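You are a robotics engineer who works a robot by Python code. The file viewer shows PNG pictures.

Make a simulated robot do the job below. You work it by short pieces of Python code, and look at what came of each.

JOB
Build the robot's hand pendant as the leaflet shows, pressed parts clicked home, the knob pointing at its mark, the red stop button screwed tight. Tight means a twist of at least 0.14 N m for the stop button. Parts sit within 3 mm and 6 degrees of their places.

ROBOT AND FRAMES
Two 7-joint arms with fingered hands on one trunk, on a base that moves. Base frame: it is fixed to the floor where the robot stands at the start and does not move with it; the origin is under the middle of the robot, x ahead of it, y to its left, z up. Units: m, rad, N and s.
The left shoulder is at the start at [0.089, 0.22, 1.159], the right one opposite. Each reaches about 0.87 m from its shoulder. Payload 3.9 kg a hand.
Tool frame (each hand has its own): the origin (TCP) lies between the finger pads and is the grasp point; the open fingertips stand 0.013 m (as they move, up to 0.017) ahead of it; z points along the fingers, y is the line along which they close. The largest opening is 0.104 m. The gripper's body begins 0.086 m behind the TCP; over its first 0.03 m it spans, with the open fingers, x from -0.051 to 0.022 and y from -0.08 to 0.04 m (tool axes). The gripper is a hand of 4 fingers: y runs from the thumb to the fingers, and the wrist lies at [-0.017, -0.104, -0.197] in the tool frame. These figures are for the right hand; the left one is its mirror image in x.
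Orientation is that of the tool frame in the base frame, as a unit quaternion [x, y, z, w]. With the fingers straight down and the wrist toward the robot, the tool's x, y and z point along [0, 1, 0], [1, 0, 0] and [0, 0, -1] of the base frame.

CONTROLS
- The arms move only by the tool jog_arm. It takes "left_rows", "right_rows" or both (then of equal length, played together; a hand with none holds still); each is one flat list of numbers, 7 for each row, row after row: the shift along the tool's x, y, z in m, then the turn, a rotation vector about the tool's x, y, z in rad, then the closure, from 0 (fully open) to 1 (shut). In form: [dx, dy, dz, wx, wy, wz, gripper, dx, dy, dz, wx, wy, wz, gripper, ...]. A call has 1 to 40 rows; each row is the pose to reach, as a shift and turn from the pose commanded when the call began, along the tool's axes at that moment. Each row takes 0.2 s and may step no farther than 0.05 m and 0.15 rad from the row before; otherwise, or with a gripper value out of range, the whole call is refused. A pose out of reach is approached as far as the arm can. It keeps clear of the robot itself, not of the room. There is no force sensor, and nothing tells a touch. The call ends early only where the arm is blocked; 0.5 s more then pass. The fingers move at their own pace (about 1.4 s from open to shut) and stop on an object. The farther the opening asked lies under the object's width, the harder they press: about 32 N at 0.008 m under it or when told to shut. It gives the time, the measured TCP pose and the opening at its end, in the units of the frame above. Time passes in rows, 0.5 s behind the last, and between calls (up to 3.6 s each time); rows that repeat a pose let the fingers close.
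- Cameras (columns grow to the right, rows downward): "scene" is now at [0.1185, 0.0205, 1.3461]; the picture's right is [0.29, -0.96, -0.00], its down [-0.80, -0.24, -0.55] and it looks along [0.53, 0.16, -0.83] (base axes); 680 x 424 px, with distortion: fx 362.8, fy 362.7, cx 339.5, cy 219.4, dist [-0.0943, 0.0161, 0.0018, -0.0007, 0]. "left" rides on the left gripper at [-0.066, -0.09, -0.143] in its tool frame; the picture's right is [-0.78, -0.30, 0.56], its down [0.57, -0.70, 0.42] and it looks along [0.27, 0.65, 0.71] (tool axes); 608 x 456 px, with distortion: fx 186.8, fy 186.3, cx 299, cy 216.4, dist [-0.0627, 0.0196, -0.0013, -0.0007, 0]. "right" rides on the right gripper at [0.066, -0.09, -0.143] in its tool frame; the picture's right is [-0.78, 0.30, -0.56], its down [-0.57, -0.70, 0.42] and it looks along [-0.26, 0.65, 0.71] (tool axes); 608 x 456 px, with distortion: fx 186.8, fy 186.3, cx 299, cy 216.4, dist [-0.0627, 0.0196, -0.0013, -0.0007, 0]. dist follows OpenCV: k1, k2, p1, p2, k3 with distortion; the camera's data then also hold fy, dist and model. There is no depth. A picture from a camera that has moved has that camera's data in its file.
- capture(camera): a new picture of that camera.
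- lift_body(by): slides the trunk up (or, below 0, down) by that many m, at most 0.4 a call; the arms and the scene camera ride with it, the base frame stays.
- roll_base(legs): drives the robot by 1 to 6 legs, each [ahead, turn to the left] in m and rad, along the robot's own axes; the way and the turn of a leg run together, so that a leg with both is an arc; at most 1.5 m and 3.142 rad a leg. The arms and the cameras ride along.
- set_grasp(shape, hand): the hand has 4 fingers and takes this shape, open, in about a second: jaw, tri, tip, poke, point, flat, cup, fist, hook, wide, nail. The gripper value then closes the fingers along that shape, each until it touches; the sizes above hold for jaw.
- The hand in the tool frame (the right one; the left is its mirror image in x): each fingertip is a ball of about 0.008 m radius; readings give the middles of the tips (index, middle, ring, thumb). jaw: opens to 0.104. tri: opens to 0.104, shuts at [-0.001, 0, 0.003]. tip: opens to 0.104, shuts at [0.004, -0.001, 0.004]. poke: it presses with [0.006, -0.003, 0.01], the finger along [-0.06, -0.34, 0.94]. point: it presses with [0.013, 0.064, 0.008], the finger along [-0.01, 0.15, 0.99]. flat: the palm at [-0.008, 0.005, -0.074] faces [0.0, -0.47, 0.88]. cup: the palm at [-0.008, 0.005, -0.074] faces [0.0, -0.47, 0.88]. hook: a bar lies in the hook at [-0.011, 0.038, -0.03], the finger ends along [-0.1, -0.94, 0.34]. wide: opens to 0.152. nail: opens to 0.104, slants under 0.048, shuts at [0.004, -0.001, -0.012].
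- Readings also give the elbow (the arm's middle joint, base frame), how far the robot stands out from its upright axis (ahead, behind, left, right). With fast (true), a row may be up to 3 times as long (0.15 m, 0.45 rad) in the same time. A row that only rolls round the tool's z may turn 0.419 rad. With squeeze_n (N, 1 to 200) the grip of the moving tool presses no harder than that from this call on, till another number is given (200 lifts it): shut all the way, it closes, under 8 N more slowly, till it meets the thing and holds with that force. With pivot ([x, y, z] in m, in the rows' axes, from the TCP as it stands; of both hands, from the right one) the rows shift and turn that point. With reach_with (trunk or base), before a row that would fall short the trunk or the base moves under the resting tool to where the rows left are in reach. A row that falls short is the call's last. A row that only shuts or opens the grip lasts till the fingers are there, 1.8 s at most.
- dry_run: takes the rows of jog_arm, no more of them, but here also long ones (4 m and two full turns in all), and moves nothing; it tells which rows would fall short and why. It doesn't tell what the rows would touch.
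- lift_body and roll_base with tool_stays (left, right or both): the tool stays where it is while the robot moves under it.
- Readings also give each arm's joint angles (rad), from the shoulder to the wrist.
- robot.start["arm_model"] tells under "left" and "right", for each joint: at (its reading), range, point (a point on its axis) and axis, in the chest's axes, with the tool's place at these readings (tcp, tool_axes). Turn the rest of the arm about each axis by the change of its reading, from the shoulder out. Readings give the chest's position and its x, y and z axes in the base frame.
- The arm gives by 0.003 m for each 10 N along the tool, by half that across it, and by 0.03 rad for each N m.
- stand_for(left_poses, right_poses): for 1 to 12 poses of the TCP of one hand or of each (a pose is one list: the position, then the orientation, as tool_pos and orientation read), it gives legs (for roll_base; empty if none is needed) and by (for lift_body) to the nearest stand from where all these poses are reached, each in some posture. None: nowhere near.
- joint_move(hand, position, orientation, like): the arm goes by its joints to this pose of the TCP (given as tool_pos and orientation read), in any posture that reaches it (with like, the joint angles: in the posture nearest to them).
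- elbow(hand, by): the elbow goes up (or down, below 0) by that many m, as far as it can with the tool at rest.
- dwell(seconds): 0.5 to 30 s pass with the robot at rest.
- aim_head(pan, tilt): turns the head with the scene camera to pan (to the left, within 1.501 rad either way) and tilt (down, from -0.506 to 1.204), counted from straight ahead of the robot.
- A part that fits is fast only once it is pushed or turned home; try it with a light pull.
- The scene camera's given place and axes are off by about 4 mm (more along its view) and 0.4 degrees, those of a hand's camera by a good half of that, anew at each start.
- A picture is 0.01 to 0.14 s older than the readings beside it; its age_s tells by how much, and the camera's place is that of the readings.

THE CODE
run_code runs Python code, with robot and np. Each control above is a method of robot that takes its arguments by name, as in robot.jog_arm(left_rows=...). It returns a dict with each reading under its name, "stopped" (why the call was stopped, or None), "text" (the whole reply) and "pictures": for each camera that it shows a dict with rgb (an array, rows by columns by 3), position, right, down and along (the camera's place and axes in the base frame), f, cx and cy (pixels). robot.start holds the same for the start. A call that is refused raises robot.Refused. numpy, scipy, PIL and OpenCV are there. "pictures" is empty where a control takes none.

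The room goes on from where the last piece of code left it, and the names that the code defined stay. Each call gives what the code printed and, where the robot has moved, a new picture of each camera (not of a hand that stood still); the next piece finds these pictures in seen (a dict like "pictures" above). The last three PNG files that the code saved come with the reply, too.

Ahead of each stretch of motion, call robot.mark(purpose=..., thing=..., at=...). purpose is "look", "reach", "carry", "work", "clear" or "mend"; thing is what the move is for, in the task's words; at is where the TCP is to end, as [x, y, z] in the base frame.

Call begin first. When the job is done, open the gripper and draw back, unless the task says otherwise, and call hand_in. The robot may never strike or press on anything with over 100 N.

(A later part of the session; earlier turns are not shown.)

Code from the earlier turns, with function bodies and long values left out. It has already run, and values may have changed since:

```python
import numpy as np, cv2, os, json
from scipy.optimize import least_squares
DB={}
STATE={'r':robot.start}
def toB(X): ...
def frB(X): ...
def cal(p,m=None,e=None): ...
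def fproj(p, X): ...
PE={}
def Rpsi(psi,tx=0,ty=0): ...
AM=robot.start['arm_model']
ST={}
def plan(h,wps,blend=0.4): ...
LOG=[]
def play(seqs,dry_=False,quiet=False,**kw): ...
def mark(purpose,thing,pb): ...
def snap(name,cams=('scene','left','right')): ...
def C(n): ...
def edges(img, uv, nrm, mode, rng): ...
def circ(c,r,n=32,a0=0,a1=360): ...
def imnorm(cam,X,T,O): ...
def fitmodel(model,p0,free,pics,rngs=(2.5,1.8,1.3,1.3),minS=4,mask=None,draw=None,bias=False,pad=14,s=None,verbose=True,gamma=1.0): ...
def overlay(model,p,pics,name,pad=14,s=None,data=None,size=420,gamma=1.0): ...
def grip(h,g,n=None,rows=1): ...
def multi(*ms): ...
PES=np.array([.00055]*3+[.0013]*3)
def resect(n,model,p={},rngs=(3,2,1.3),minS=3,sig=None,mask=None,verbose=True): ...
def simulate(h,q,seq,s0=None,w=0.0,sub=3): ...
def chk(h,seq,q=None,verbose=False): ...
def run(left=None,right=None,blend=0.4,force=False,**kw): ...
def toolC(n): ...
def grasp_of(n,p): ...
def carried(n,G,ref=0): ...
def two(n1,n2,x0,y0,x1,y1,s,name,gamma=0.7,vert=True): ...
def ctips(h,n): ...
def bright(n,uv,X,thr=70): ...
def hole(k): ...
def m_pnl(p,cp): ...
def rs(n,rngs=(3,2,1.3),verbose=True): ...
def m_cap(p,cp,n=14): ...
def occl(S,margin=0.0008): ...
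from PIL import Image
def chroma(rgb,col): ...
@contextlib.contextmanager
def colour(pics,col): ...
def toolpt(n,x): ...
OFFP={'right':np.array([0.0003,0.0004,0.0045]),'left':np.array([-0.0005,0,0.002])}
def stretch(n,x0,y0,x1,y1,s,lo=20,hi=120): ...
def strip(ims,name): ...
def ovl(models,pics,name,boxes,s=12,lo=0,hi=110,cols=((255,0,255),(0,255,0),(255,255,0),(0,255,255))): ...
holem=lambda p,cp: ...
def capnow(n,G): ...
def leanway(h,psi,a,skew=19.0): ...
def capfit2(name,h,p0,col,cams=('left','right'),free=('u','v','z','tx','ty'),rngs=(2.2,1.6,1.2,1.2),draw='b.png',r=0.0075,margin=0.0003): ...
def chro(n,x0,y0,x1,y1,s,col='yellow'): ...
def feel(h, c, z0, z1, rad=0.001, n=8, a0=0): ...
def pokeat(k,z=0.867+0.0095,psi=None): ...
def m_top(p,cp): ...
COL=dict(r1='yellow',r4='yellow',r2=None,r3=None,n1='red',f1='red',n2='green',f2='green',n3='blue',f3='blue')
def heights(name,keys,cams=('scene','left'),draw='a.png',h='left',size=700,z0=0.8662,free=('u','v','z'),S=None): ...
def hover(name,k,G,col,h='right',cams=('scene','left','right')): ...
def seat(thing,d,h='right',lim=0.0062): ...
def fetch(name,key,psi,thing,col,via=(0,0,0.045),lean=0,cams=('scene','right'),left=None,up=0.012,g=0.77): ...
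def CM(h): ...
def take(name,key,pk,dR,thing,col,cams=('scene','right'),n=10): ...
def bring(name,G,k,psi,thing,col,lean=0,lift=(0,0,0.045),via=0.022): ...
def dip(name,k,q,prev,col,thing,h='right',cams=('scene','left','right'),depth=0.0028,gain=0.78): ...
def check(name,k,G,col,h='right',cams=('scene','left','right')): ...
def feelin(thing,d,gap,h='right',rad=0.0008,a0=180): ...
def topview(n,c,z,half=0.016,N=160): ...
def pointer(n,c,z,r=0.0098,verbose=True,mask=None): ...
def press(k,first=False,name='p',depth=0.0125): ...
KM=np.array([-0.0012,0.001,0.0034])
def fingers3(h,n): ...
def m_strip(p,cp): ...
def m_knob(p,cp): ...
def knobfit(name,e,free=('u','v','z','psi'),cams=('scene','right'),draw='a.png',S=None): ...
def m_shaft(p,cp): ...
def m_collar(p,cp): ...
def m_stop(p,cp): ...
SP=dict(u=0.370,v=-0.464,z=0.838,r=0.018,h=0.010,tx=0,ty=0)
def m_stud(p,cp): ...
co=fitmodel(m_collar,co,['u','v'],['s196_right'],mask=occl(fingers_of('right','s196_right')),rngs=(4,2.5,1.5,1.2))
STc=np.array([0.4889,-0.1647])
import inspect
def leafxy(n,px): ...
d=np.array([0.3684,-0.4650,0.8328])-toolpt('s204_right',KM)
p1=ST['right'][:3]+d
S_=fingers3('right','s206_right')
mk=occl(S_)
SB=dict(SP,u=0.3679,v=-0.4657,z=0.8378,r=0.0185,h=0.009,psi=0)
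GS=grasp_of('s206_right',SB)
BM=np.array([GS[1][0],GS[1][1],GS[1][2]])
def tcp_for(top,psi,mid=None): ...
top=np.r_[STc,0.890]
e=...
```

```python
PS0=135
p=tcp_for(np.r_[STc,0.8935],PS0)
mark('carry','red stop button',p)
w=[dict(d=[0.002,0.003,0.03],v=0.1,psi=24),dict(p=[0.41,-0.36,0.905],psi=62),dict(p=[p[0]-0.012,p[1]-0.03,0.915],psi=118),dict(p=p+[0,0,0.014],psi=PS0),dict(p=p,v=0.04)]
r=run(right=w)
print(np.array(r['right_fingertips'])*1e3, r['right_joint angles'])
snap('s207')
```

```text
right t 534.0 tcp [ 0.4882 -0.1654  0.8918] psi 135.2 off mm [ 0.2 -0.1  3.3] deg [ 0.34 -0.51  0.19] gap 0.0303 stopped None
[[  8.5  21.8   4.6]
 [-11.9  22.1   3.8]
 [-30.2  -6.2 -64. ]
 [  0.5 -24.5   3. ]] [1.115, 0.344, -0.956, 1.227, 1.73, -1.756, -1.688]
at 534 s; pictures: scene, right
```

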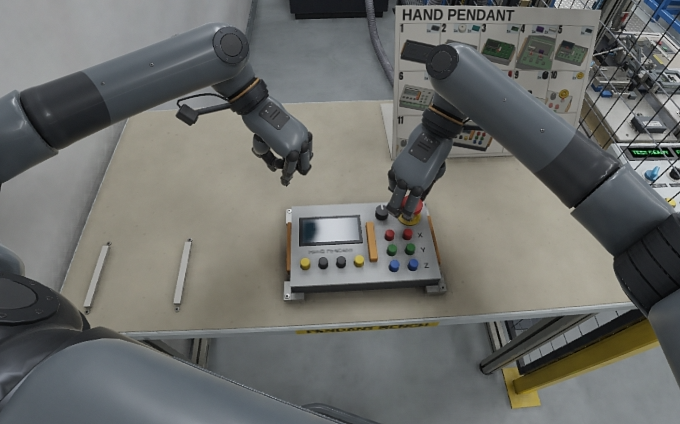

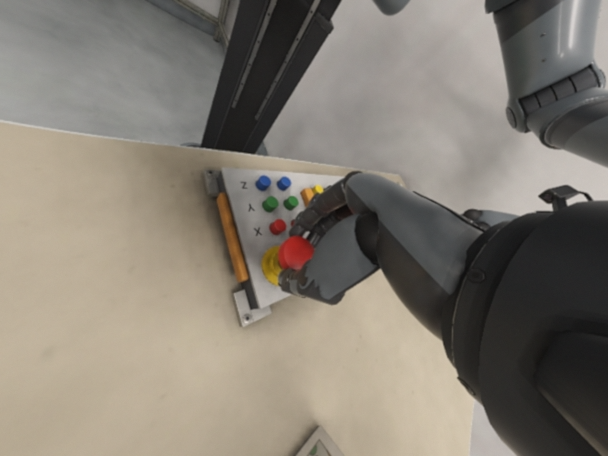

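```python
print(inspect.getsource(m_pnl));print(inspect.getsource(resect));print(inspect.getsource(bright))
for n in ('s207_scene','s207_right'): rs(n)
e0=carried('s207_right',GS);print(e0)
S_=fingers3('right','s207_right');mk=occl(S_)
with colour(['s207_right','s207_scene'],'red'):
    e=fitmodel(m_stop,dict(SB,u=e0['u'],v=e0['v'],z=e0['z']),['u','v'],['s207_right'],rngs=(2,1.3),mask=mk)
ovl([(m_stop,e),(m_collar,dict(co,u=STc[0],v=STc[1],z=0.8632)),(m_pnl,{})],['s207_right'],'a.png',[(195,160,345,330)],s=6,lo=0,hi=220)
ovl([(m_stop,e),(m_collar,dict(co,u=STc[0],v=STc[1],z=0.8632))],['s207_scene'],'b.png',[(370,175,445,245)],s=10,lo=0,hi=200)
Image.fromarray(DB['s207_left']['rgb']).resize((1216,912)).save('c.png')
```

```text
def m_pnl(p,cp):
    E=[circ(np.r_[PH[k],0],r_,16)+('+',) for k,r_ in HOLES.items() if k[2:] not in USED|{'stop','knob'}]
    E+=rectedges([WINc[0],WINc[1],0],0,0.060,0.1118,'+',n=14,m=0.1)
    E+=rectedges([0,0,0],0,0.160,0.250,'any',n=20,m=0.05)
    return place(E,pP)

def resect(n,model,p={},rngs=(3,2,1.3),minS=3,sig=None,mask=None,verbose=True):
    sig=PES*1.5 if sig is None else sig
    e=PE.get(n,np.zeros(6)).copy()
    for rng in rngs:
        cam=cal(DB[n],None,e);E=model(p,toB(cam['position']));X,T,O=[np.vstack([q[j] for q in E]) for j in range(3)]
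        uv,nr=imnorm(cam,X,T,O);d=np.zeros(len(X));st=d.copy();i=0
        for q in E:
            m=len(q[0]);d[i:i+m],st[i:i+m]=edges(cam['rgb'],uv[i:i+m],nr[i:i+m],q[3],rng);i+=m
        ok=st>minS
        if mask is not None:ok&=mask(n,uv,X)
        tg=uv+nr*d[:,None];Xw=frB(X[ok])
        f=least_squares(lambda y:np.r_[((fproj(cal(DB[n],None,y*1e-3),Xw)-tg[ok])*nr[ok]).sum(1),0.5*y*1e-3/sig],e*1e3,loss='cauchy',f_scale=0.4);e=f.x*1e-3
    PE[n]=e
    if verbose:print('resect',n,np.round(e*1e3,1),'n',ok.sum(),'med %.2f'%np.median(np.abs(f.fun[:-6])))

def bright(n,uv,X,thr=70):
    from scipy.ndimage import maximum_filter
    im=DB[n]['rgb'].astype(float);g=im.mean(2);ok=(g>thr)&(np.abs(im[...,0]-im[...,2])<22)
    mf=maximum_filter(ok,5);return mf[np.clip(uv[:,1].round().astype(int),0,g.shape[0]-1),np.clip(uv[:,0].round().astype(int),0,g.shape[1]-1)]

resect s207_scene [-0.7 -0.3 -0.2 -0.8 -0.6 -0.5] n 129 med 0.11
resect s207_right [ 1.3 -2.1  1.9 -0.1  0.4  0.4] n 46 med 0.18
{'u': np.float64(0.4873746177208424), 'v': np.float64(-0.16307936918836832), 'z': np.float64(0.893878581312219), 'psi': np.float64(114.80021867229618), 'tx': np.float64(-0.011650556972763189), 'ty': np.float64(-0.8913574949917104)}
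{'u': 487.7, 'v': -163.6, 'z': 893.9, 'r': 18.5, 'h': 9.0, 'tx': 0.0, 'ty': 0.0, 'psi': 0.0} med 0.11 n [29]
at 534 s; pictures: a.png, b.png, c.png
```

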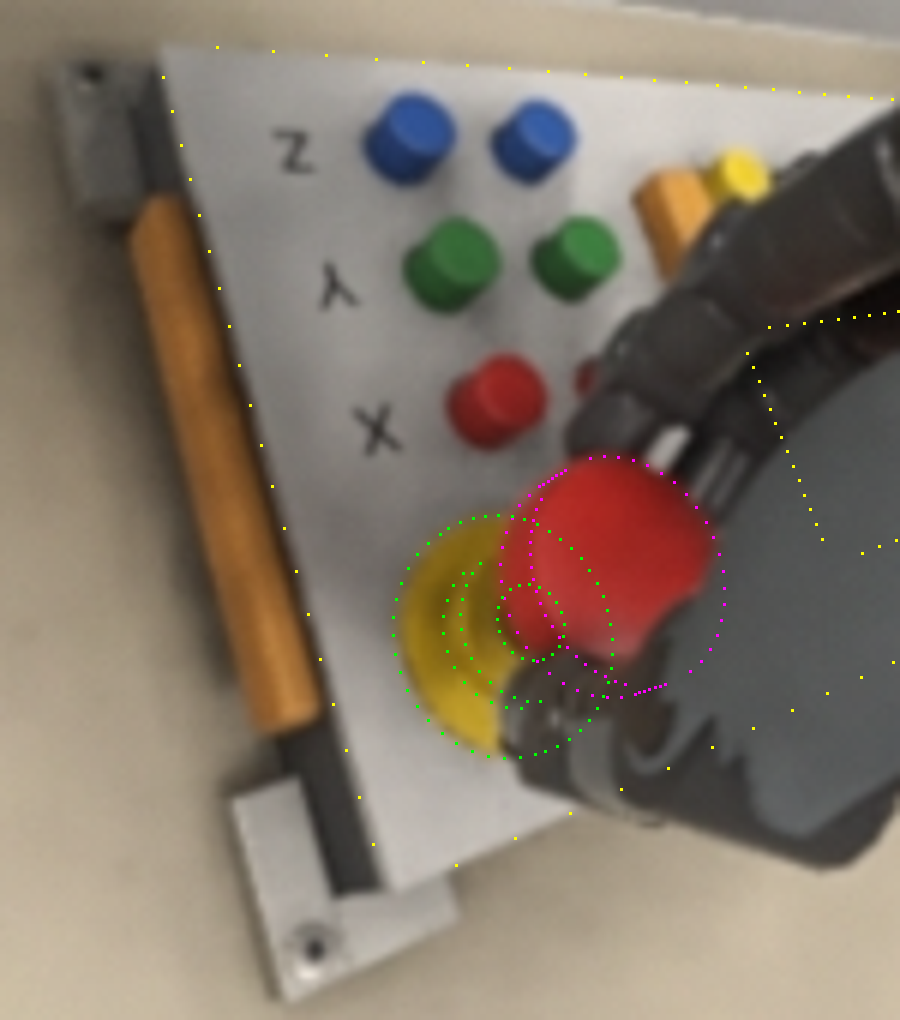

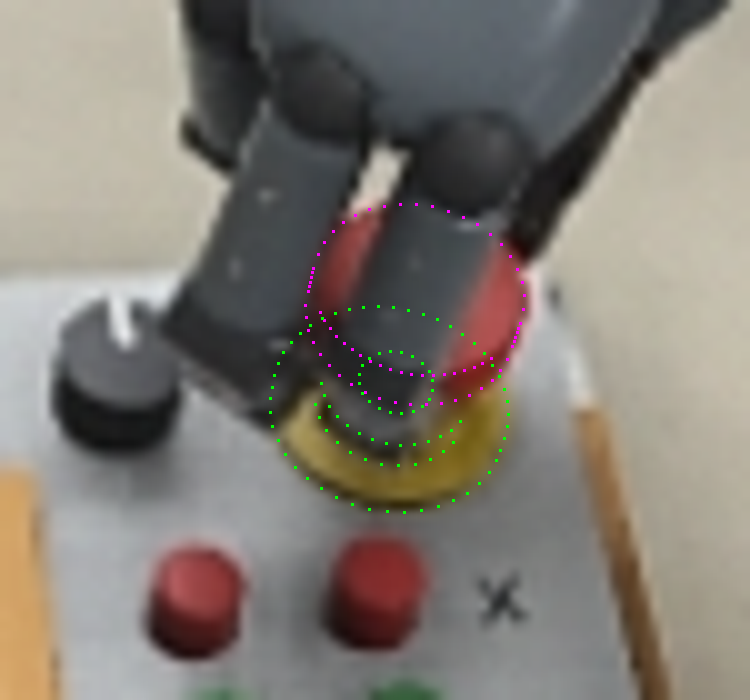

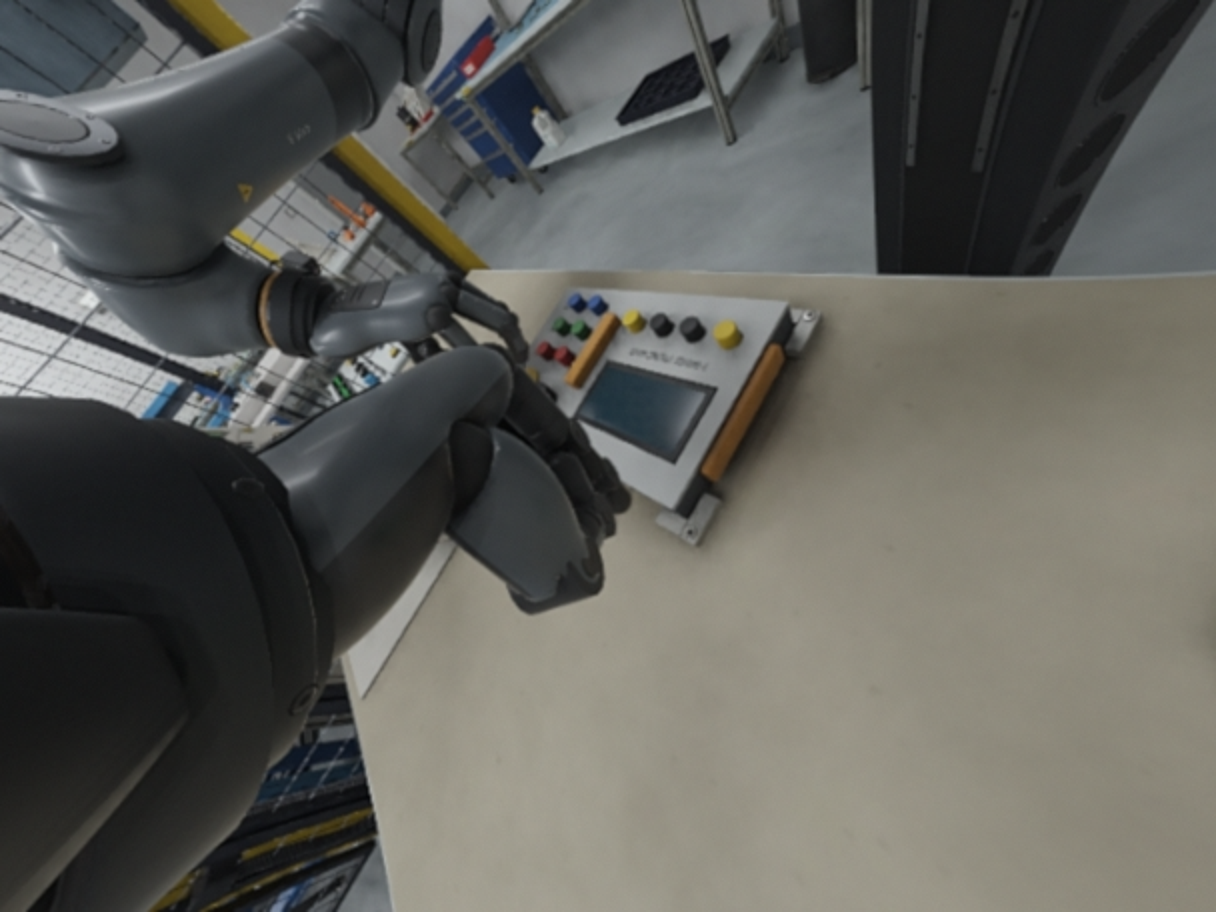

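```python
def handmask_img(n,uv,X):
    # rejects edge samples that lie next to the (grey, dark) hand
    return np.ones(len(uv),bool)
def capres(n,keys,mk=None):
    out=[]
    for k in keys:
        H=hole(k);p0=dict(u=H[0],v=H[1],z=0.8657,r=0.0075,h=0.012,tx=0,ty=0)
        with colour([n],COL[k]):
            q=fitmodel(m_cap,dict(p0,_top=None) if False else p0,['u','v','r'],[n],rngs=(2,1.5,1.3),mask=mk,verbose=False)
        out.append([q['u']-H[0],q['v']-H[1]]);print(n,k,np.round(np.array(out[-1])*1e3,1),round(q['r']*1e3,1))
    return np.array(out)
print(COL)
a=capres('s207_right',['f1','f2','f3','n2','n3'])
b=capres('s207_scene',['f1','f2','n1','n2'])
S_=fingers3('right','s207_right')+[(np.array([e['u'],e['v'],e['z']-0.004]),0.0185)];mk2=occl(S_)
for n in ('s207_right','s207_scene'):
    fitmodel(m_collar,dict(co,u=STc[0],v=STc[1],z=0.8632),['u','v'],[n],rngs=(2,1.5,1.3),mask=mk2)
    with colour([n],'yellow'):
        fitmodel(m_collar,dict(co,u=STc[0],v=STc[1],z=0.8632),['u','v'],[n],rngs=(2,1.5,1.3),mask=mk2)
mk=occl(fingers3('right','s207_right'))
pics=['s207_right','s207_scene']
with colour(pics,'red'):
    e1=fitmodel(m_stop,e,['u','v','z'],pics,rngs=(2,1.3),mask=mk,draw='a.png')
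e2=fitmodel(m_stop,e,['u','v','z'],pics,rngs=(2,1.3),mask=mk,draw='b.png')
```

```text
{'r1': 'yellow', 'r4': 'yellow', 'r2': None, 'r3': None, 'n1': 'red', 'f1': 'red', 'n2': 'green', 'f2': 'green', 'n3': 'blue', 'f3': 'blue'}
s207_right f1 [0.6 0.5] 7.4
s207_right f2 [0.6 0.5] 7.2
s207_right f3 [0.7 0.6] 7.2
s207_right n2 [0.6 0.6] 6.9
s207_right n3 [0.6 0.6] 7.2
s207_scene f1 [ 0.5 -0.5] 7.6
s207_scene f2 [ 1.  -0.6] 7.1
s207_scene n1 [ 0.6 -0.3] 7.4
s207_scene n2 [ 0.8 -0.6] 7.4
{'u': 489.2, 'v': -163.8, 'z': 863.2, 'r': 13.8, 'ri': 6.8, 'R': 21.7, 'h': 6.7, 'H': 10.0, 'tx': 0.0, 'ty': 0.0} med 0.19 n [43]
{'u': 489.0, 'v': -163.1, 'z': 863.2, 'r': 13.8, 'ri': 6.8, 'R': 21.7, 'h': 6.7, 'H': 10.0, 'tx': 0.0, 'ty': 0.0} med 0.11 n [38]
{'u': 489.0, 'v': -164.1, 'z': 863.2, 'r': 13.8, 'ri': 6.8, 'R': 21.7, 'h': 6.7, 'H': 10.0, 'tx': 0.0, 'ty': 0.0} med 0.13 n [28]
{'u': 490.7, 'v': -165.2, 'z': 863.2, 'r': 13.8, 'ri': 6.8, 'R': 21.7, 'h': 6.7, 'H': 10.0, 'tx': 0.0, 'ty': 0.0} med 0.08 n [30]
{'u': 487.9, 'v': -164.2, 'z': 894.8, 'r': 18.5, 'h': 9.0, 'tx': 0.0, 'ty': 0.0, 'psi': 0.0} med 0.09 n [28, 17]
{'u': 488.0, 'v': -164.3, 'z': 895.3, 'r': 18.5, 'h': 9.0, 'tx': 0.0, 'ty': 0.0, 'psi': 0.0} med 0.20 n [38, 22]
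at 534 s; pictures: a.png, b.png
```

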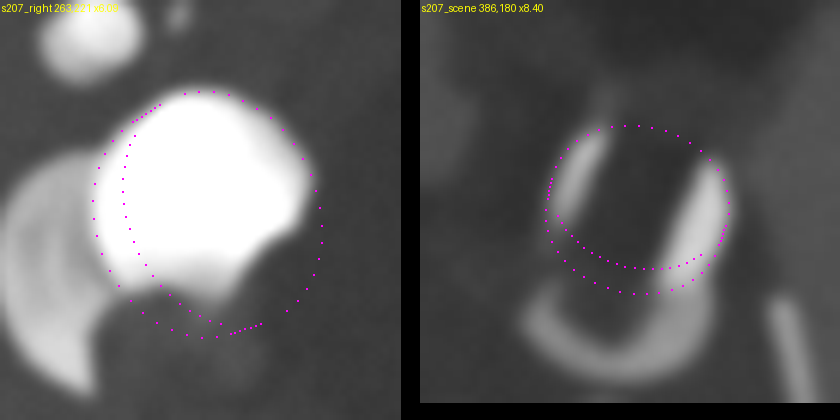

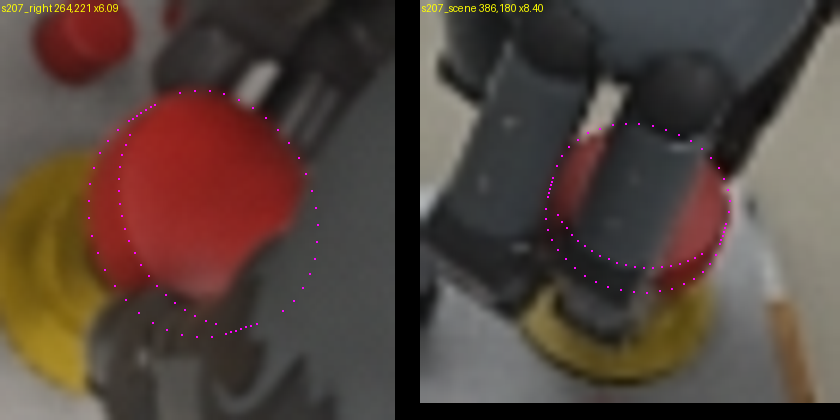

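```python
p0=ST['right'][:3].copy();c=p0[:2]+[0.0013,-0.0001]
mark('carry','red stop button',np.r_[c,p0[2]-0.011])
r=run(right=[dict(p=[c[0],c[1],p0[2]-0.005],v=0.015),dict(p=[c[0],c[1],p0[2]-0.011],v=0.01)],blend=0.2)
print(np.array(r['right_fingertips'])*1e3)
def stopnow(name,draw='a.png',free=('u','v','z')):
    snap(name,('scene','right'));pics=[name+'_right',name+'_scene']
    for n in pics: rs(n)
    e0=carried(pics[0],GS);print('carried',{k:round(float(v)*(1e3 if k in 'uvz' else 1),2) for k,v in e0.items()})
    mk=occl(fingers3('right',pics[0]));p=dict(SB,u=e0['u'],v=e0['v'],z=e0['z']+0.001)
    with colour(pics,'red'):e1=fitmodel(m_stop,p,list(free),pics,rngs=(2,1.5,1.3),mask=mk)
    overlay(multi((m_stop,e1),(m_collar,dict(co,u=STc[0],v=STc[1],z=0.8632))),{},pics,draw,pad=18,size=620,gamma=0.75)
    return e1
e=stopnow('s208')
```

```text
right t 535.5 tcp [ 0.4879 -0.1659  0.884 ] psi 135.2 off mm [-1.4 -0.4  6.5] deg [ 0.45 -0.49  0.19] gap 0.0302 stopped None
[[  9.2  21.2   4.6]
 [-11.5  21.8   2.8]
 [-30.2  -6.2 -64. ]
 [  0.5 -24.5   3. ]]
resect s208_right [ 1.7 -1.9  2.5  0.1  0.1  0. ] n 42 med 0.11
resect s208_scene [-0.7 -0.4 -0.5 -0.7 -0.7 -1.1] n 131 med 0.12
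carried {'u': 487.89, 'v': -162.26, 'z': 885.94, 'psi': 114.81, 'tx': 0.1, 'ty': -0.92}
{'u': 488.3, 'v': -163.6, 'z': 887.3, 'r': 18.5, 'h': 9.0, 'tx': 0.0, 'ty': 0.0, 'psi': 0.0} med 0.10 n [30, 16]
at 535 s; pictures: scene, right, a.png
```

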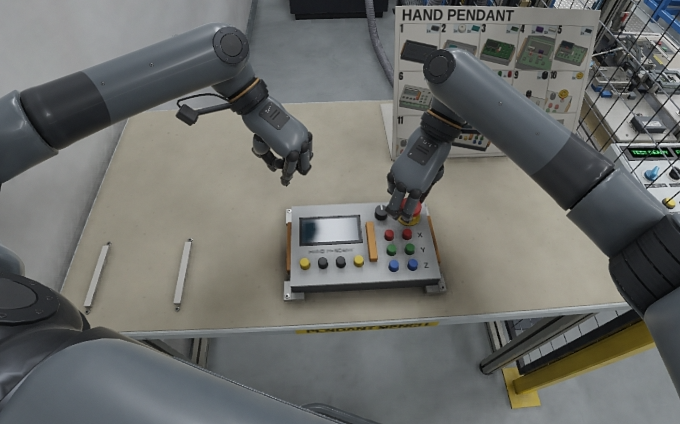

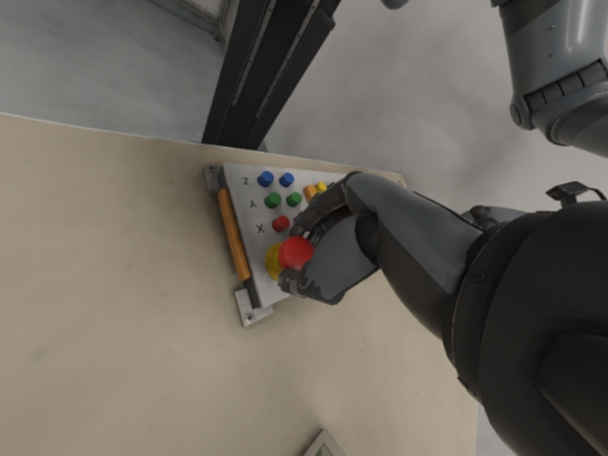

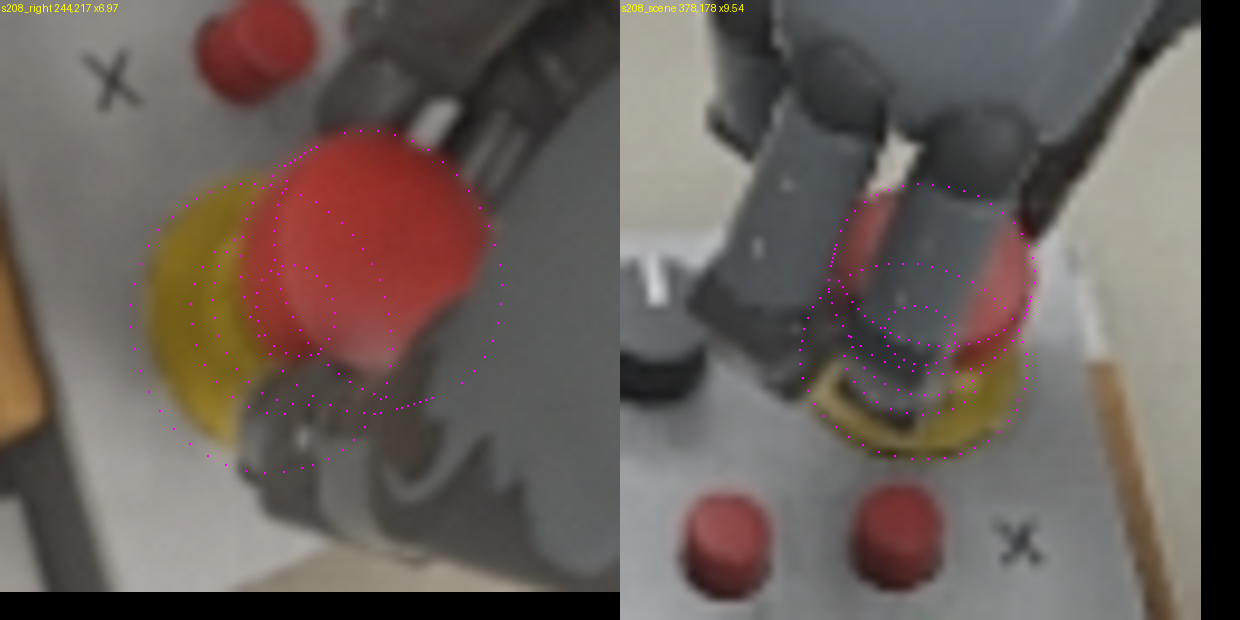

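```python
ref=['s203_right','s203_scene','s199_right','s204_scene']
CAPQ={}
for k in ['f1','f2','f3','n1','n2','n3','r4','r1']:
    H=hole(k);p0=dict(u=H[0],v=H[1],z=0.8657,r=0.0074,h=0.012,tx=0,ty=0)
    with colour(ref,COL[k]):
        q=fitmodel(m_cap,p0,['u','v','r'],ref,rngs=(2,1.5,1.3),verbose=False)
    CAPQ[k]=q;print(k,np.round([(q['u']-H[0])*1e3,(q['v']-H[1])*1e3,q['r']*1e3],2))
def m_flange(p,cp):
    c=np.array([p['u'],p['v'],p['z']]);l=cp-c;az=np.degrees(np.arctan2(l[1],l[0]))
    E=[circ([0,0,-p['h']],p['R'],28,az+80,az+280)+('-',),circ([0,0,-p['H']],p['R'],24,az-80,az+80)+('-',)]
    return [(e[0]+c,e[1],e[2],e[3]) for e in E]
for mode in ('-',):
    pics=['s203_right','s203_scene','s204_scene']
    with colour(pics,'yellow'):
        FL=fitmodel(m_flange,dict(co,u=STc[0],v=STc[1],z=0.8636),['u','v','R'],pics,rngs=(2,1.5,1.3),draw='a.png')
        FL=fitmodel(m_flange,FL,['u','v','R','h','H'],pics,rngs=(1.5,1.3),draw='a.png')
```

```text
f1 [ 0.22 -0.33  7.69]
f2 [ 0.43 -0.44  7.7 ]
f3 [ 0.35 -0.49  7.83]
n1 [ 0.41 -0.52  7.67]
n2 [ 0.44 -0.55  7.6 ]
n3 [ 0.48 -0.64  7.71]
r4 [ 0.68 -0.3   7.72]
r1 [ 0.51 -0.5   7.82]
{'u': 489.4, 'v': -164.6, 'z': 863.6, 'r': 13.8, 'ri': 6.8, 'R': 21.5, 'h': 6.7, 'H': 10.0, 'tx': 0.0, 'ty': 0.0} med 0.19 n [45, 52, 52]
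{'u': 489.0, 'v': -164.5, 'z': 863.6, 'r': 13.8, 'ri': 6.8, 'R': 21.9, 'h': 7.4, 'H': 7.8, 'tx': 0.0, 'ty': 0.0} med 0.11 n [45, 52, 52]
at 535 s; pictures: a.png
```

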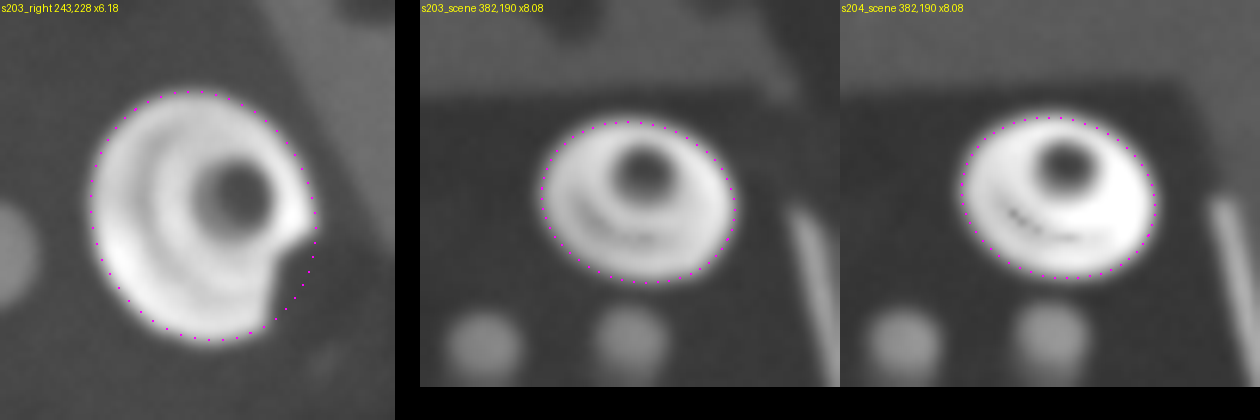

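```python
def rs2(n,S=None,rngs=(3,2,1.3,1.3),keys=('f1','f2','f3','n1','n2','n3','r4','r1'),flange=True,verbose=True,reset=True):
    if reset:PE.pop(n,None)
    e=PE.get(n,np.zeros(6)).copy();sig=PES*1.5;rgb=DB[n]['rgb'];CH={c:chroma(rgb,c) for c in('red','green','blue','yellow')}
    mk=occl(S) if S else None
    for rng in rngs:
        cam=cal(DB[n],None,e);cp=toB(cam['position']);XS=[];TG=[];NR=[]
        parts=[(m_cap(dict(CAPQ[k],_top=None),cp),COL[k]) for k in keys]+([(m_flange(FL,cp),'yellow')] if flange else [])
        for E,col in parts:
            X,T,O=[np.vstack([q[j] for q in E]) for j in range(3)];uv,nr=imnorm(cam,X,T,O)
            d,st=edges(CH[col],uv,nr,'-',rng);ok=st>5
            if mk is not None:
                PE[n]=e;ok&=mk(n,uv,X)
            if ok.mean()<0.3:continue
            XS.append(X[ok]);TG.append((uv+nr*d[:,None])[ok]);NR.append(nr[ok])
        X=frB(np.vstack(XS));tg=np.vstack(TG);nr=np.vstack(NR)
        f=least_squares(lambda y:np.r_[((fproj(cal(DB[n],None,y*1e-3),X)-tg)*nr).sum(1),1.0*y*1e-3/sig],e*1e3,loss='cauchy',f_scale=0.4);e=f.x*1e-3
    PE[n]=e
    if verbose:print('rs2',n,np.round(e*1e3,1),'n',len(X),'parts',len(XS),'med %.2f'%np.median(np.abs(f.fun[:-6])))
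def handS(n,top):
    P,R=toolC(n);S=fingers3('right',n)+[(np.array(top)-[0,0,0.004],0.0185)]
    for x in ((-0.01,0.02,-0.09),(-0.01,-0.02,-0.10),(0,-0.04,-0.08),(-0.01,-0.04,-0.13)):S.append((toB(P+R@np.array(x)),0.033))
    return S
def stopfit(name,draw='a.png',free=('u','v','z'),top=None,cams=('right','scene')):
    pics=[name+'_'+c for c in cams];PE.pop(pics[0],None)
    e0=carried(pics[0],GS);t0=[e0['u'],e0['v'],e0['z']] if top is None else top
    for n in pics: rs2(n,handS(pics[0],t0))
    e0=carried(pics[0],GS);print('carried',{k:round(float(v)*(1e3 if k in 'uvz' else 1),2) for k,v in e0.items()})
    t0=[e0['u'],e0['v'],e0['z']+0.001] if top is None else top
    mk=occl(fingers3('right',pics[0]));p=dict(SB,u=t0[0],v=t0[1],z=t0[2])
    with colour(pics,'red'):e1=fitmodel(m_stop,dict(p,_top=None),list(free),pics,rngs=(2,1.5,1.3),mask=mk)
    e1.pop('_top')
    if draw:overlay(multi((m_stop,e1),(m_flange,FL)),{},pics,draw,pad=18,size=620,gamma=0.75)
    return e1
for n in ('s203_right','s199_right','s203_scene'):
    old=PE[n].copy();rs2(n);print(np.round(old*1e3,1));PE[n]=old
e=stopfit('s207','b.png');e=stopfit('s208')
```

```text
rs2 s203_right [-0.9 -2.2 -1.1  1.7  0.6 -0.4] n 331 parts 9 med 0.11
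[-1.1 -1.8 -1.   3.2  1.1  0.8]
rs2 s199_right [-1.2 -0.9 -0.2  3.3  0.  -0.4] n 289 parts 8 med 0.19
[-1.3 -0.8 -0.3  3.5  0.2 -0. ]
rs2 s203_scene [-0.1  0.  -0.5 -0.6 -1.4  0.2] n 328 parts 9 med 0.11
[-0.5 -0.3 -0.  -0.8 -1.2 -0.7]
rs2 s207_right [ 0.8 -2.5  0.1 -0.4 -0.2 -6.8] n 240 parts 7 med 0.30
rs2 s207_scene [-0.1  0.1 -0.3 -0.3 -1.5 -0.1] n 313 parts 9 med 0.12
carried {'u': 487.4, 'v': -164.48, 'z': 895.2, 'psi': 115.1, 'tx': 0.07, 'ty': -1.17}
{'u': 487.6, 'v': -164.3, 'z': 894.2, 'r': 18.5, 'h': 9.0, 'tx': 0.0, 'ty': 0.0, 'psi': 0.0} med 0.11 n [25, 16]
rs2 s208_right [  4.4  -1.5  -0.4   0.1 -16.8  -0.2] n 236 parts 7 med 0.20
rs2 s208_scene [-0.  -0.  -1.3  0.2 -0.3 -0.3] n 309 parts 9 med 0.19
carried {'u': 488.91, 'v': -164.42, 'z': 887.66, 'psi': 115.23, 'tx': -0.76, 'ty': -0.85}
{'u': 489.0, 'v': -164.8, 'z': 887.8, 'r': 18.5, 'h': 9.0, 'tx': 0.0, 'ty': 0.0, 'psi': 0.0} med 0.09 n [27, 16]
at 535 s; pictures: b.png, a.png
```

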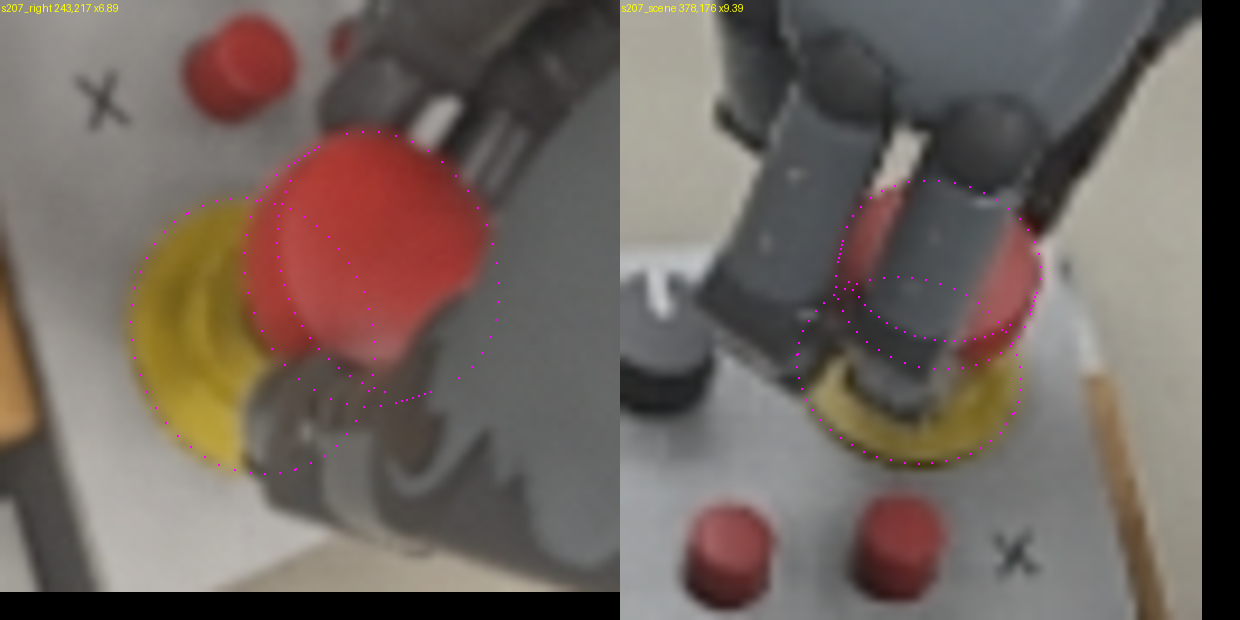

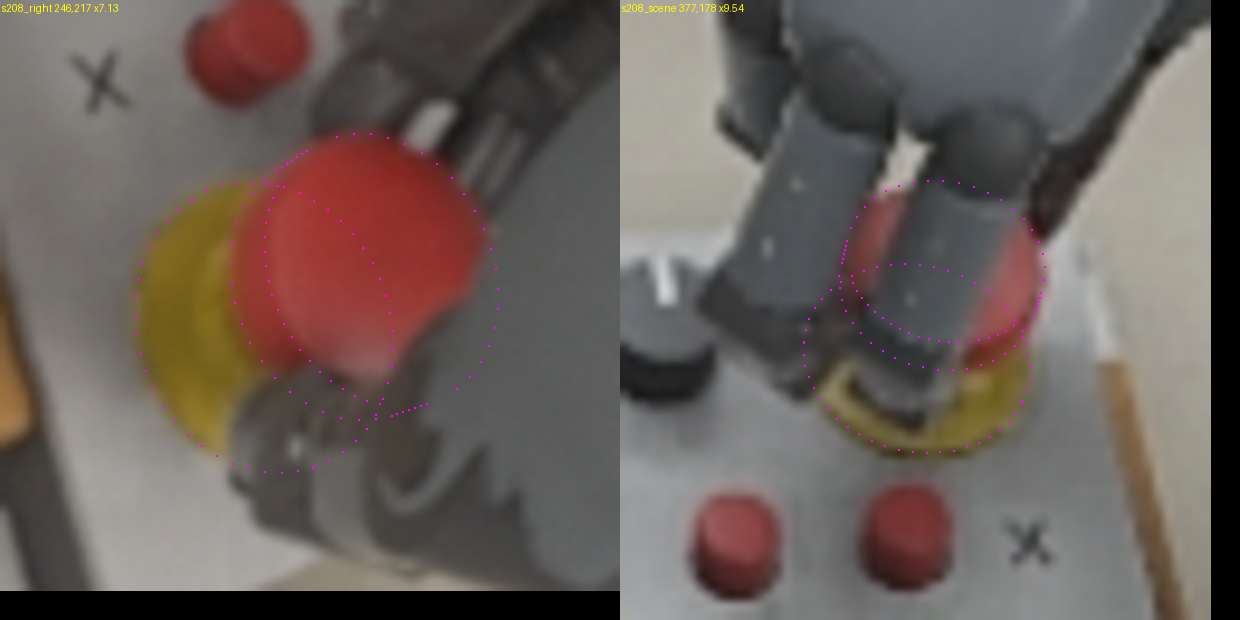

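```python
src=inspect.getsource(rs2).replace("f=least_squares(lambda y:np.r_[((fproj(cal(DB[n],None,y*1e-3),X)-tg)*nr).sum(1),1.0*y*1e-3/sig],e*1e3,loss='cauchy',f_scale=0.4)","f=least_squares(lambda y:np.r_[rob(((fproj(cal(DB[n],None,y*1e-3),X)-tg)*nr).sum(1)),0.7*y*1e-3/sig],e*1e3)")
def rob(r,s=0.4):return np.sign(r)*s*np.sqrt(np.log1p((r/s)**2))
exec(src)
print(PES)
e=stopfit('s207',None);e=stopfit('s208',None)
def cmd_at(t):
    return [s for h,s,r in LOG if h=='right' and abs(r['time_s']-t)<0.15][-1]
for n,t in (('s199_right',None),('s200_right',518.6),('s203_right',522.8),('s207_right',534.0),('s208_right',535.5)):
    s=np.array([0.4948,-0.1674,0.8669,35,0,0,1]) if t is None else cmd_at(t)
    pc=s[:3]+toB(Rpsi(s[3])@BM);print(n,s[3],np.round((toolpt(n,BM)-pc)*1e3,1))
```

```text
[0.0006 0.0006 0.0006 0.0013 0.0013 0.0013]
rs2 s207_right [ 0.7 -1.8  0.2  1.8 -0.1 -0.8] n 239 parts 7 med 0.27
rs2 s207_scene [-0.2  0.  -0.3 -0.4 -1.2 -0.1] n 313 parts 9 med 0.10
carried {'u': 487.59, 'v': -164.63, 'z': 894.74, 'psi': 114.92, 'tx': 0.02, 'ty': -0.85}
{'u': 487.8, 'v': -164.5, 'z': 893.7, 'r': 18.5, 'h': 9.0, 'tx': 0.0, 'ty': 0.0, 'psi': 0.0} med 0.11 n [24, 16]
rs2 s208_right [ 0.7 -1.2  0.1  1.4 -0.7 -1.5] n 237 parts 7 med 0.27
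rs2 s208_scene [-0.  -0.  -0.6  0.1 -0.2 -0.2] n 306 parts 9 med 0.10
carried {'u': 488.54, 'v': -164.65, 'z': 886.79, 'psi': 114.94, 'tx': 0.11, 'ty': -0.91}
{'u': 488.6, 'v': -164.8, 'z': 886.5, 'r': 18.5, 'h': 9.0, 'tx': 0.0, 'ty': 0.0, 'psi': 0.0} med 0.10 n [25, 16]
s199_right 35.0 [-1.7  1.1  3.7]
s200_right 35.0 [-1.9  1.5  4.1]
s203_right 35.0 [-1.9  1.1  4.2]
s207_right 135.0 [-2.   0.6  4.7]
s208_right 135.0 [-2.4  0.7  7.8]
at 535 s; pictures: none, as the robot has not moved
```

```python
AX=np.array([0.4889,-0.1646])
def offs(ps):return np.array([-0.00195,np.interp(ps,[-20,35,135],[0.0013,0.0012,0.0006]),np.interp(ps,[-20,35,135],[0.0038,0.0040,0.0047])])
def spose(ps,ztop,g,mid=None):
    # ztop: where the button's top would be with the hand unloaded
    mid=BM if mid is None else mid
    p=np.r_[AX,ztop]-offs(ps)-toB(Rpsi(ps)@mid);return np.r_[p,ps,0,0,g]
def stroke(ps0,ps1,z0,z1,g,step=8.0,mid=None,ramp=(0.4,0.8)):
    n=int(np.ceil(abs(ps1-ps0)/step+2*len(ramp)-2*sum(ramp)));w=np.ones(n);w[:len(ramp)]=ramp;w[-len(ramp):]=ramp[::-1];f=np.cumsum(w)/w.sum()
    return np.array([spose(ps0+(ps1-ps0)*t,z0+(z1-z0)*t,g,mid) for t in f])
zt=ST['right'][2]+toB(Rpsi(135)@BM)[2]+offs(135)[2];print(zt,spose(135,zt,1),ST['right'])
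sq=stroke(135,-15,zt+0.0003,zt-0.0003,1.0);print(len(sq),chk('right',sq,verbose=True));print(play({'right':sq},dry_=True)[:60])
mark('work','red stop button',sq[-1,:3])
r=play({'right':sq});print(np.array(r['right_fingertips'])*1e3)
snap('s209');e=stopfit('s209')
```

```text
0.8837 [  0.4893  -0.1654   0.8775 135.       0.       0.       1.    ] [  0.4893  -0.1655   0.8775 135.       0.       0.       1.    ]
right {'wall': 0.549, 'fence': 0.178, 'elbow_bench': 0.11, 'j6': -1.719, 'lim': 0.288} end q [ 0.54  0.38 -0.98  1.91  0.1  -1.51  1.07] elbow [ 0.12 -0.36  0.98]
21 {'wall': 0.549, 'fence': 0.178, 'elbow_bench': 0.11, 'j6': -1.719, 'lim': 0.288}
every row is in reach
right fingertips at the last pose, as 
right t 540.1 tcp [ 0.4911 -0.1658  0.8846] psi -15.1 off mm [-1.1 -0.8  6.5] deg [ 0.31 -0.36 -0.08] gap 0.0291 stopped None
[[  9.2  21.2   4.6]
 [-10.8  22.3   3.9]
 [-30.1  -3.8 -63.7]
 [  1.4 -24.8   2.7]]
rs2 s209_right [-0.8  0.  -0.7 -0.5 -0.9 -0. ] n 260 parts 8 med 0.19
rs2 s209_scene [-0.4  0.1 -0.2 -0.6 -1.4  0.2] n 152 parts 6 med 0.19
carried {'u': 488.88, 'v': -165.51, 'z': 886.44, 'psi': -35.39, 'tx': 0.42, 'ty': 0.23}
{'u': 487.0, 'v': -163.3, 'z': 889.7, 'r': 18.5, 'h': 9.0, 'tx': 0.0, 'ty': 0.0, 'psi': 0.0} med 0.11 n [26, 0]
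at 540 s; pictures: scene, right, a.png
```

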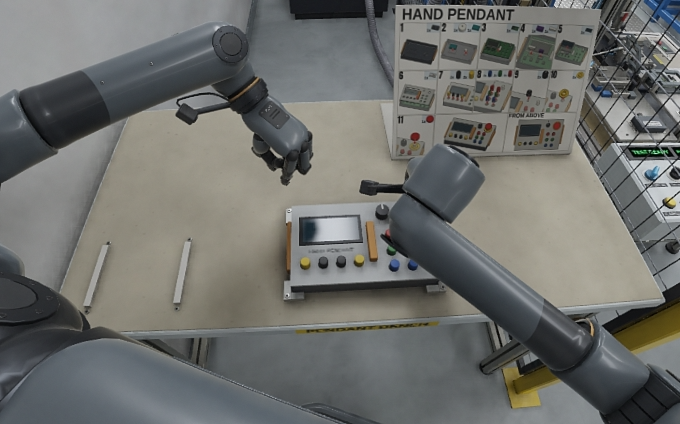

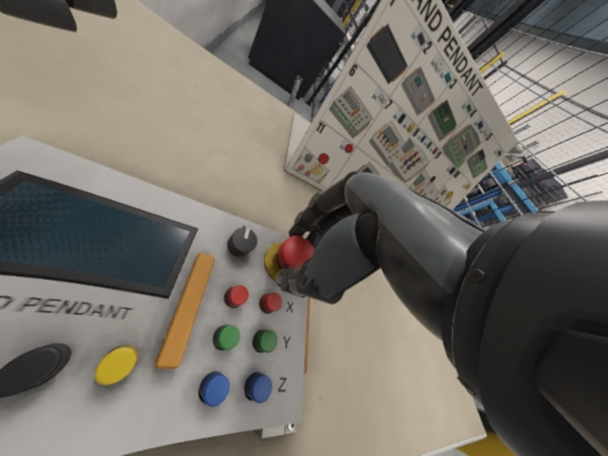

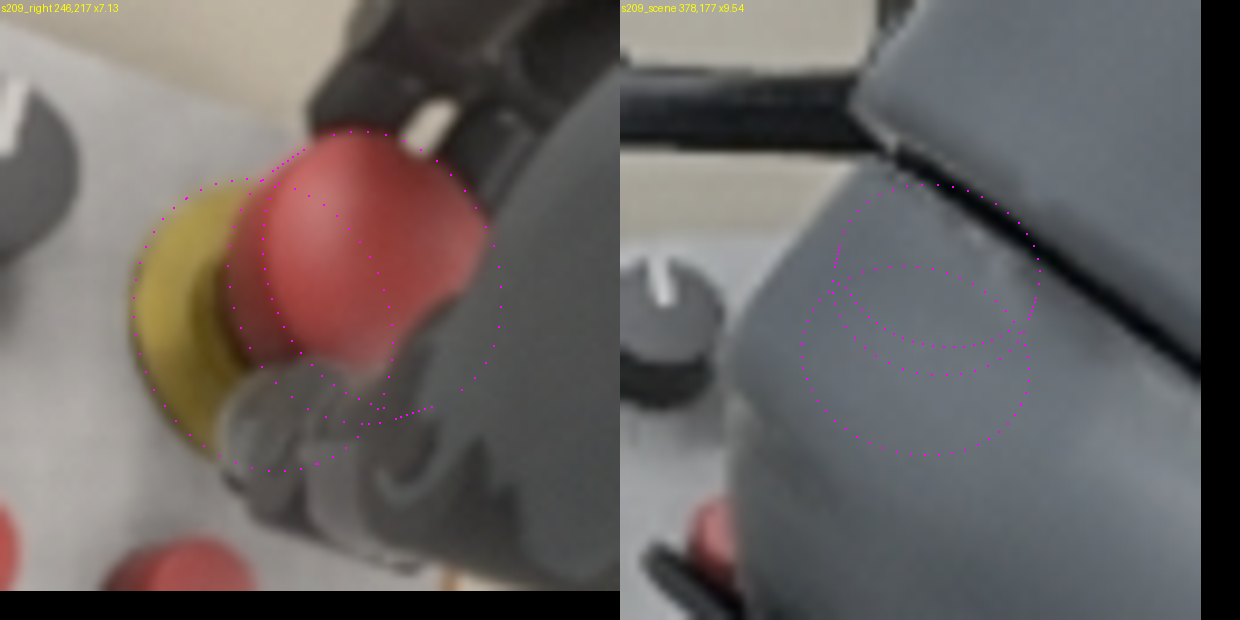

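```python
def relh(n,draw=None,z0=0.886):
    mkf=occl(fingers3('right',n)+[(np.r_[AX,z0-0.0045],0.020)],0.001);mkb=occl(fingers3('right',n),0.001)
    with colour([n],'yellow'):f=fitmodel(m_flange,FL,['u','v'],[n],rngs=(2,1.5,1.3),mask=mkf,verbose=False)
    cp=toB(C(n)['position']);d=np.r_[cp[:2]-AX];d/=np.linalg.norm(d);t=np.array([-d[1],d[0]])
    def mod(p,cp):return m_stop(dict(SB,u=f['u']+p['s']*t[0],v=f['v']+p['s']*t[1],z=p['z'],_top=None),cp)
    with colour([n],'red'):b=fitmodel(mod,dict(s=0.,z=z0),['s','z'],[n],rngs=(2.5,1.5,1.3),mask=mkb,verbose=False)
    print(n,'flange %.1f %.1f'%(f['u']*1e3,f['v']*1e3),'button top %.2f side %.2f'%(b['z']*1e3,b['s']*1e3))
    if draw:overlay(multi((mod,b),(m_flange,f)),{},[n],draw,pad=14,size=620,gamma=0.75)
    return b['z']
relh('s208_right');relh('s209_right')
two('s208_right','s209_right',255,225,325,295,10,'b.png',vert=False)
rs2('s204_right')
st_=dict(u=0.489,v=-0.1645,z=0.868,r=0.0062,h=0.004,tx=0,ty=0)
pics=['s204_right','s203_right','s204_scene']
with colour(pics,'yellow'):
    q=fitmodel(m_cap,dict(st_,_top=None),['z','r'],pics,rngs=(2,1.5,1.3),verbose=True)
overlay(multi((m_cap,q),(m_collar,dict(co,u=0.489,v=-0.1645,z=0.8633))),{},pics,'a.png',pad=6,size=480)
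```

```text
s208_right flange 488.8 -164.9 button top 886.79 side -0.12
s209_right flange 488.6 -164.6 button top 887.15 side 0.08
rs2 s204_right [-0.3 -0.  -0.6  1.1 -0.6 -1. ] n 224 parts 6 med 0.27
{'u': 489.0, 'v': -164.5, 'z': 867.4, 'r': 6.5, 'h': 4.0, 'tx': 0.0, 'ty': 0.0} med 0.20 n [32, 40, 40]
at 540 s; pictures: t.png, b.png, a.png
```

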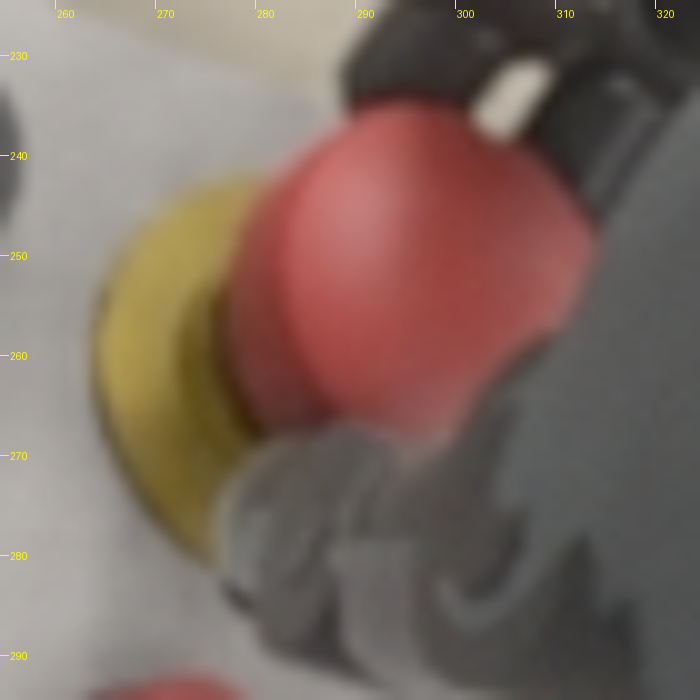

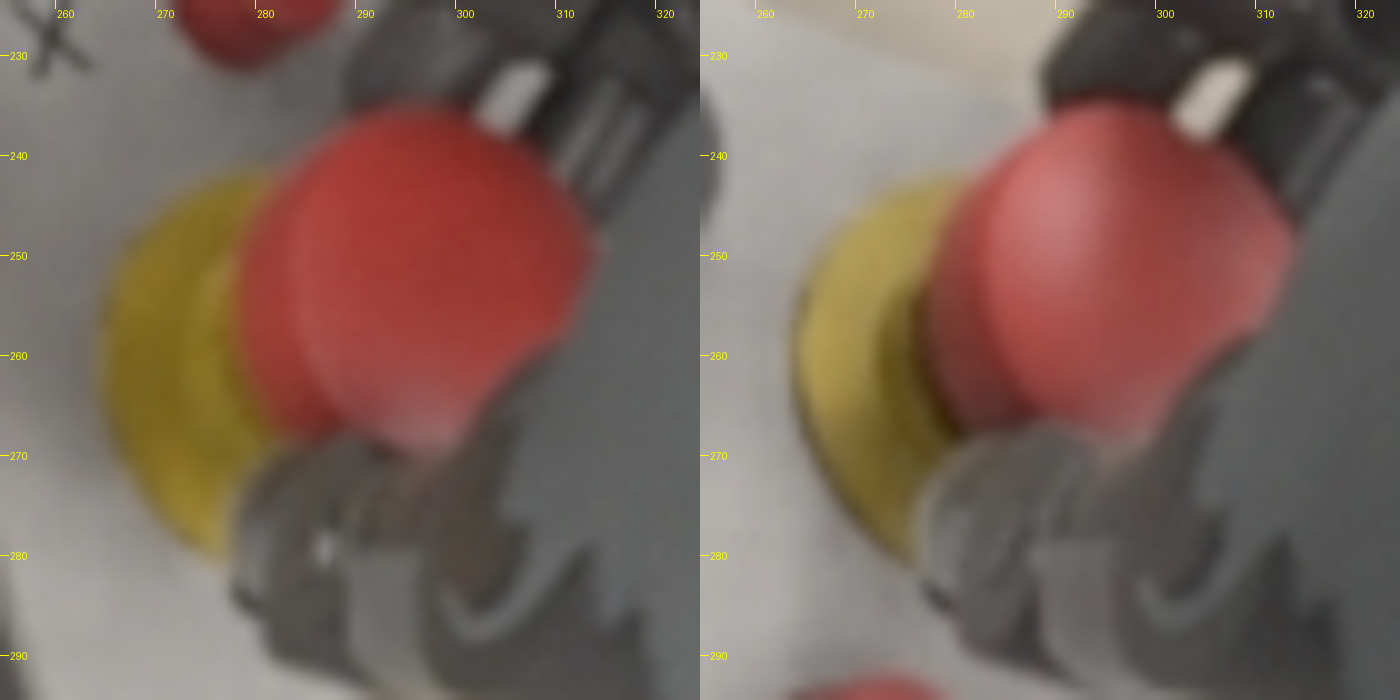

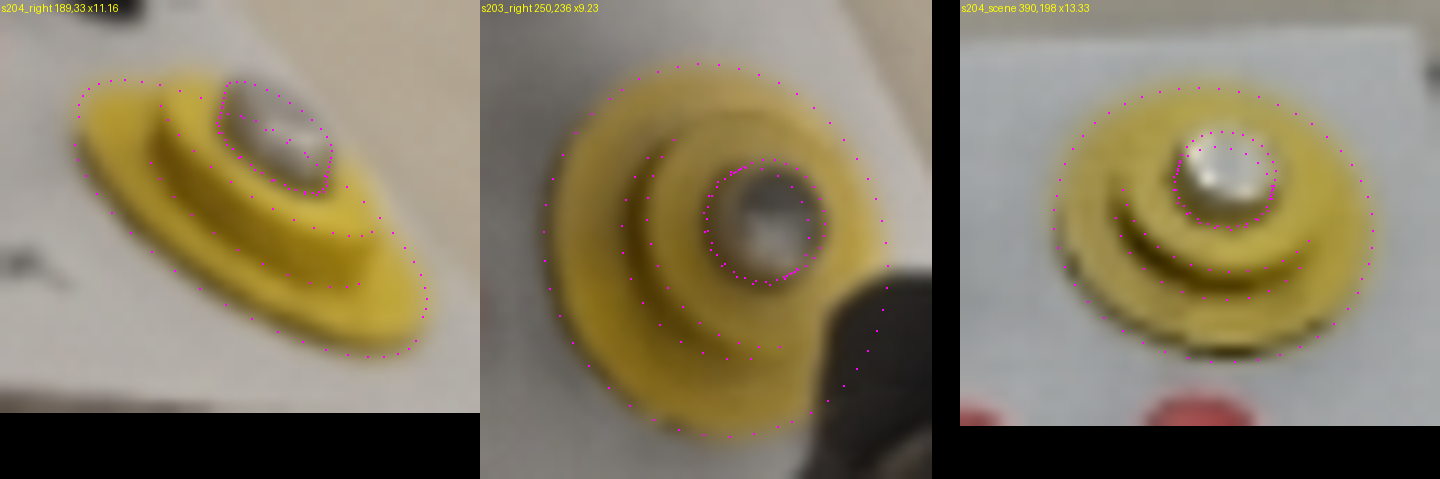

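```python
def m_stop2(p,cp):
    E=m_cap(dict(p,tx=0,ty=0),cp,20);c=np.array([p['u'],p['v'],p['z']-p['H']]);d=cp-c;az=np.degrees(np.arctan2(d[1],d[0]))
    return E+[circ(c,p['rn'],12,az-55,az+55)+('any',)]
pics=['s140_right','s51_left','s125_right','s10_left','s146_right','s111_left']
P_=[]
for n in pics:
    q=fitmodel(m_stop,dict(SP,u=0.3688,v=-0.4645,z=0.8375,r=0.0183,h=0.009),['u','v'],[n],rngs=(4,3,2,1.3),verbose=False)
    P_.append(dict(q,H=0.017,rn=0.011))
ims=[]
for n,q in zip(pics,P_):
    overlay(m_stop2,q,[n],'t.png',pad=8,size=450,gamma=0.55);ims.append(Image.open('t.png').copy())
out=Image.new('RGB',(1350,900))
for i,im in enumerate(ims):out.paste(im,((i%3)*450,(i//3)*450))
out.save('a.png')
```

```text
at 540 s; pictures: t.png, a.png
```

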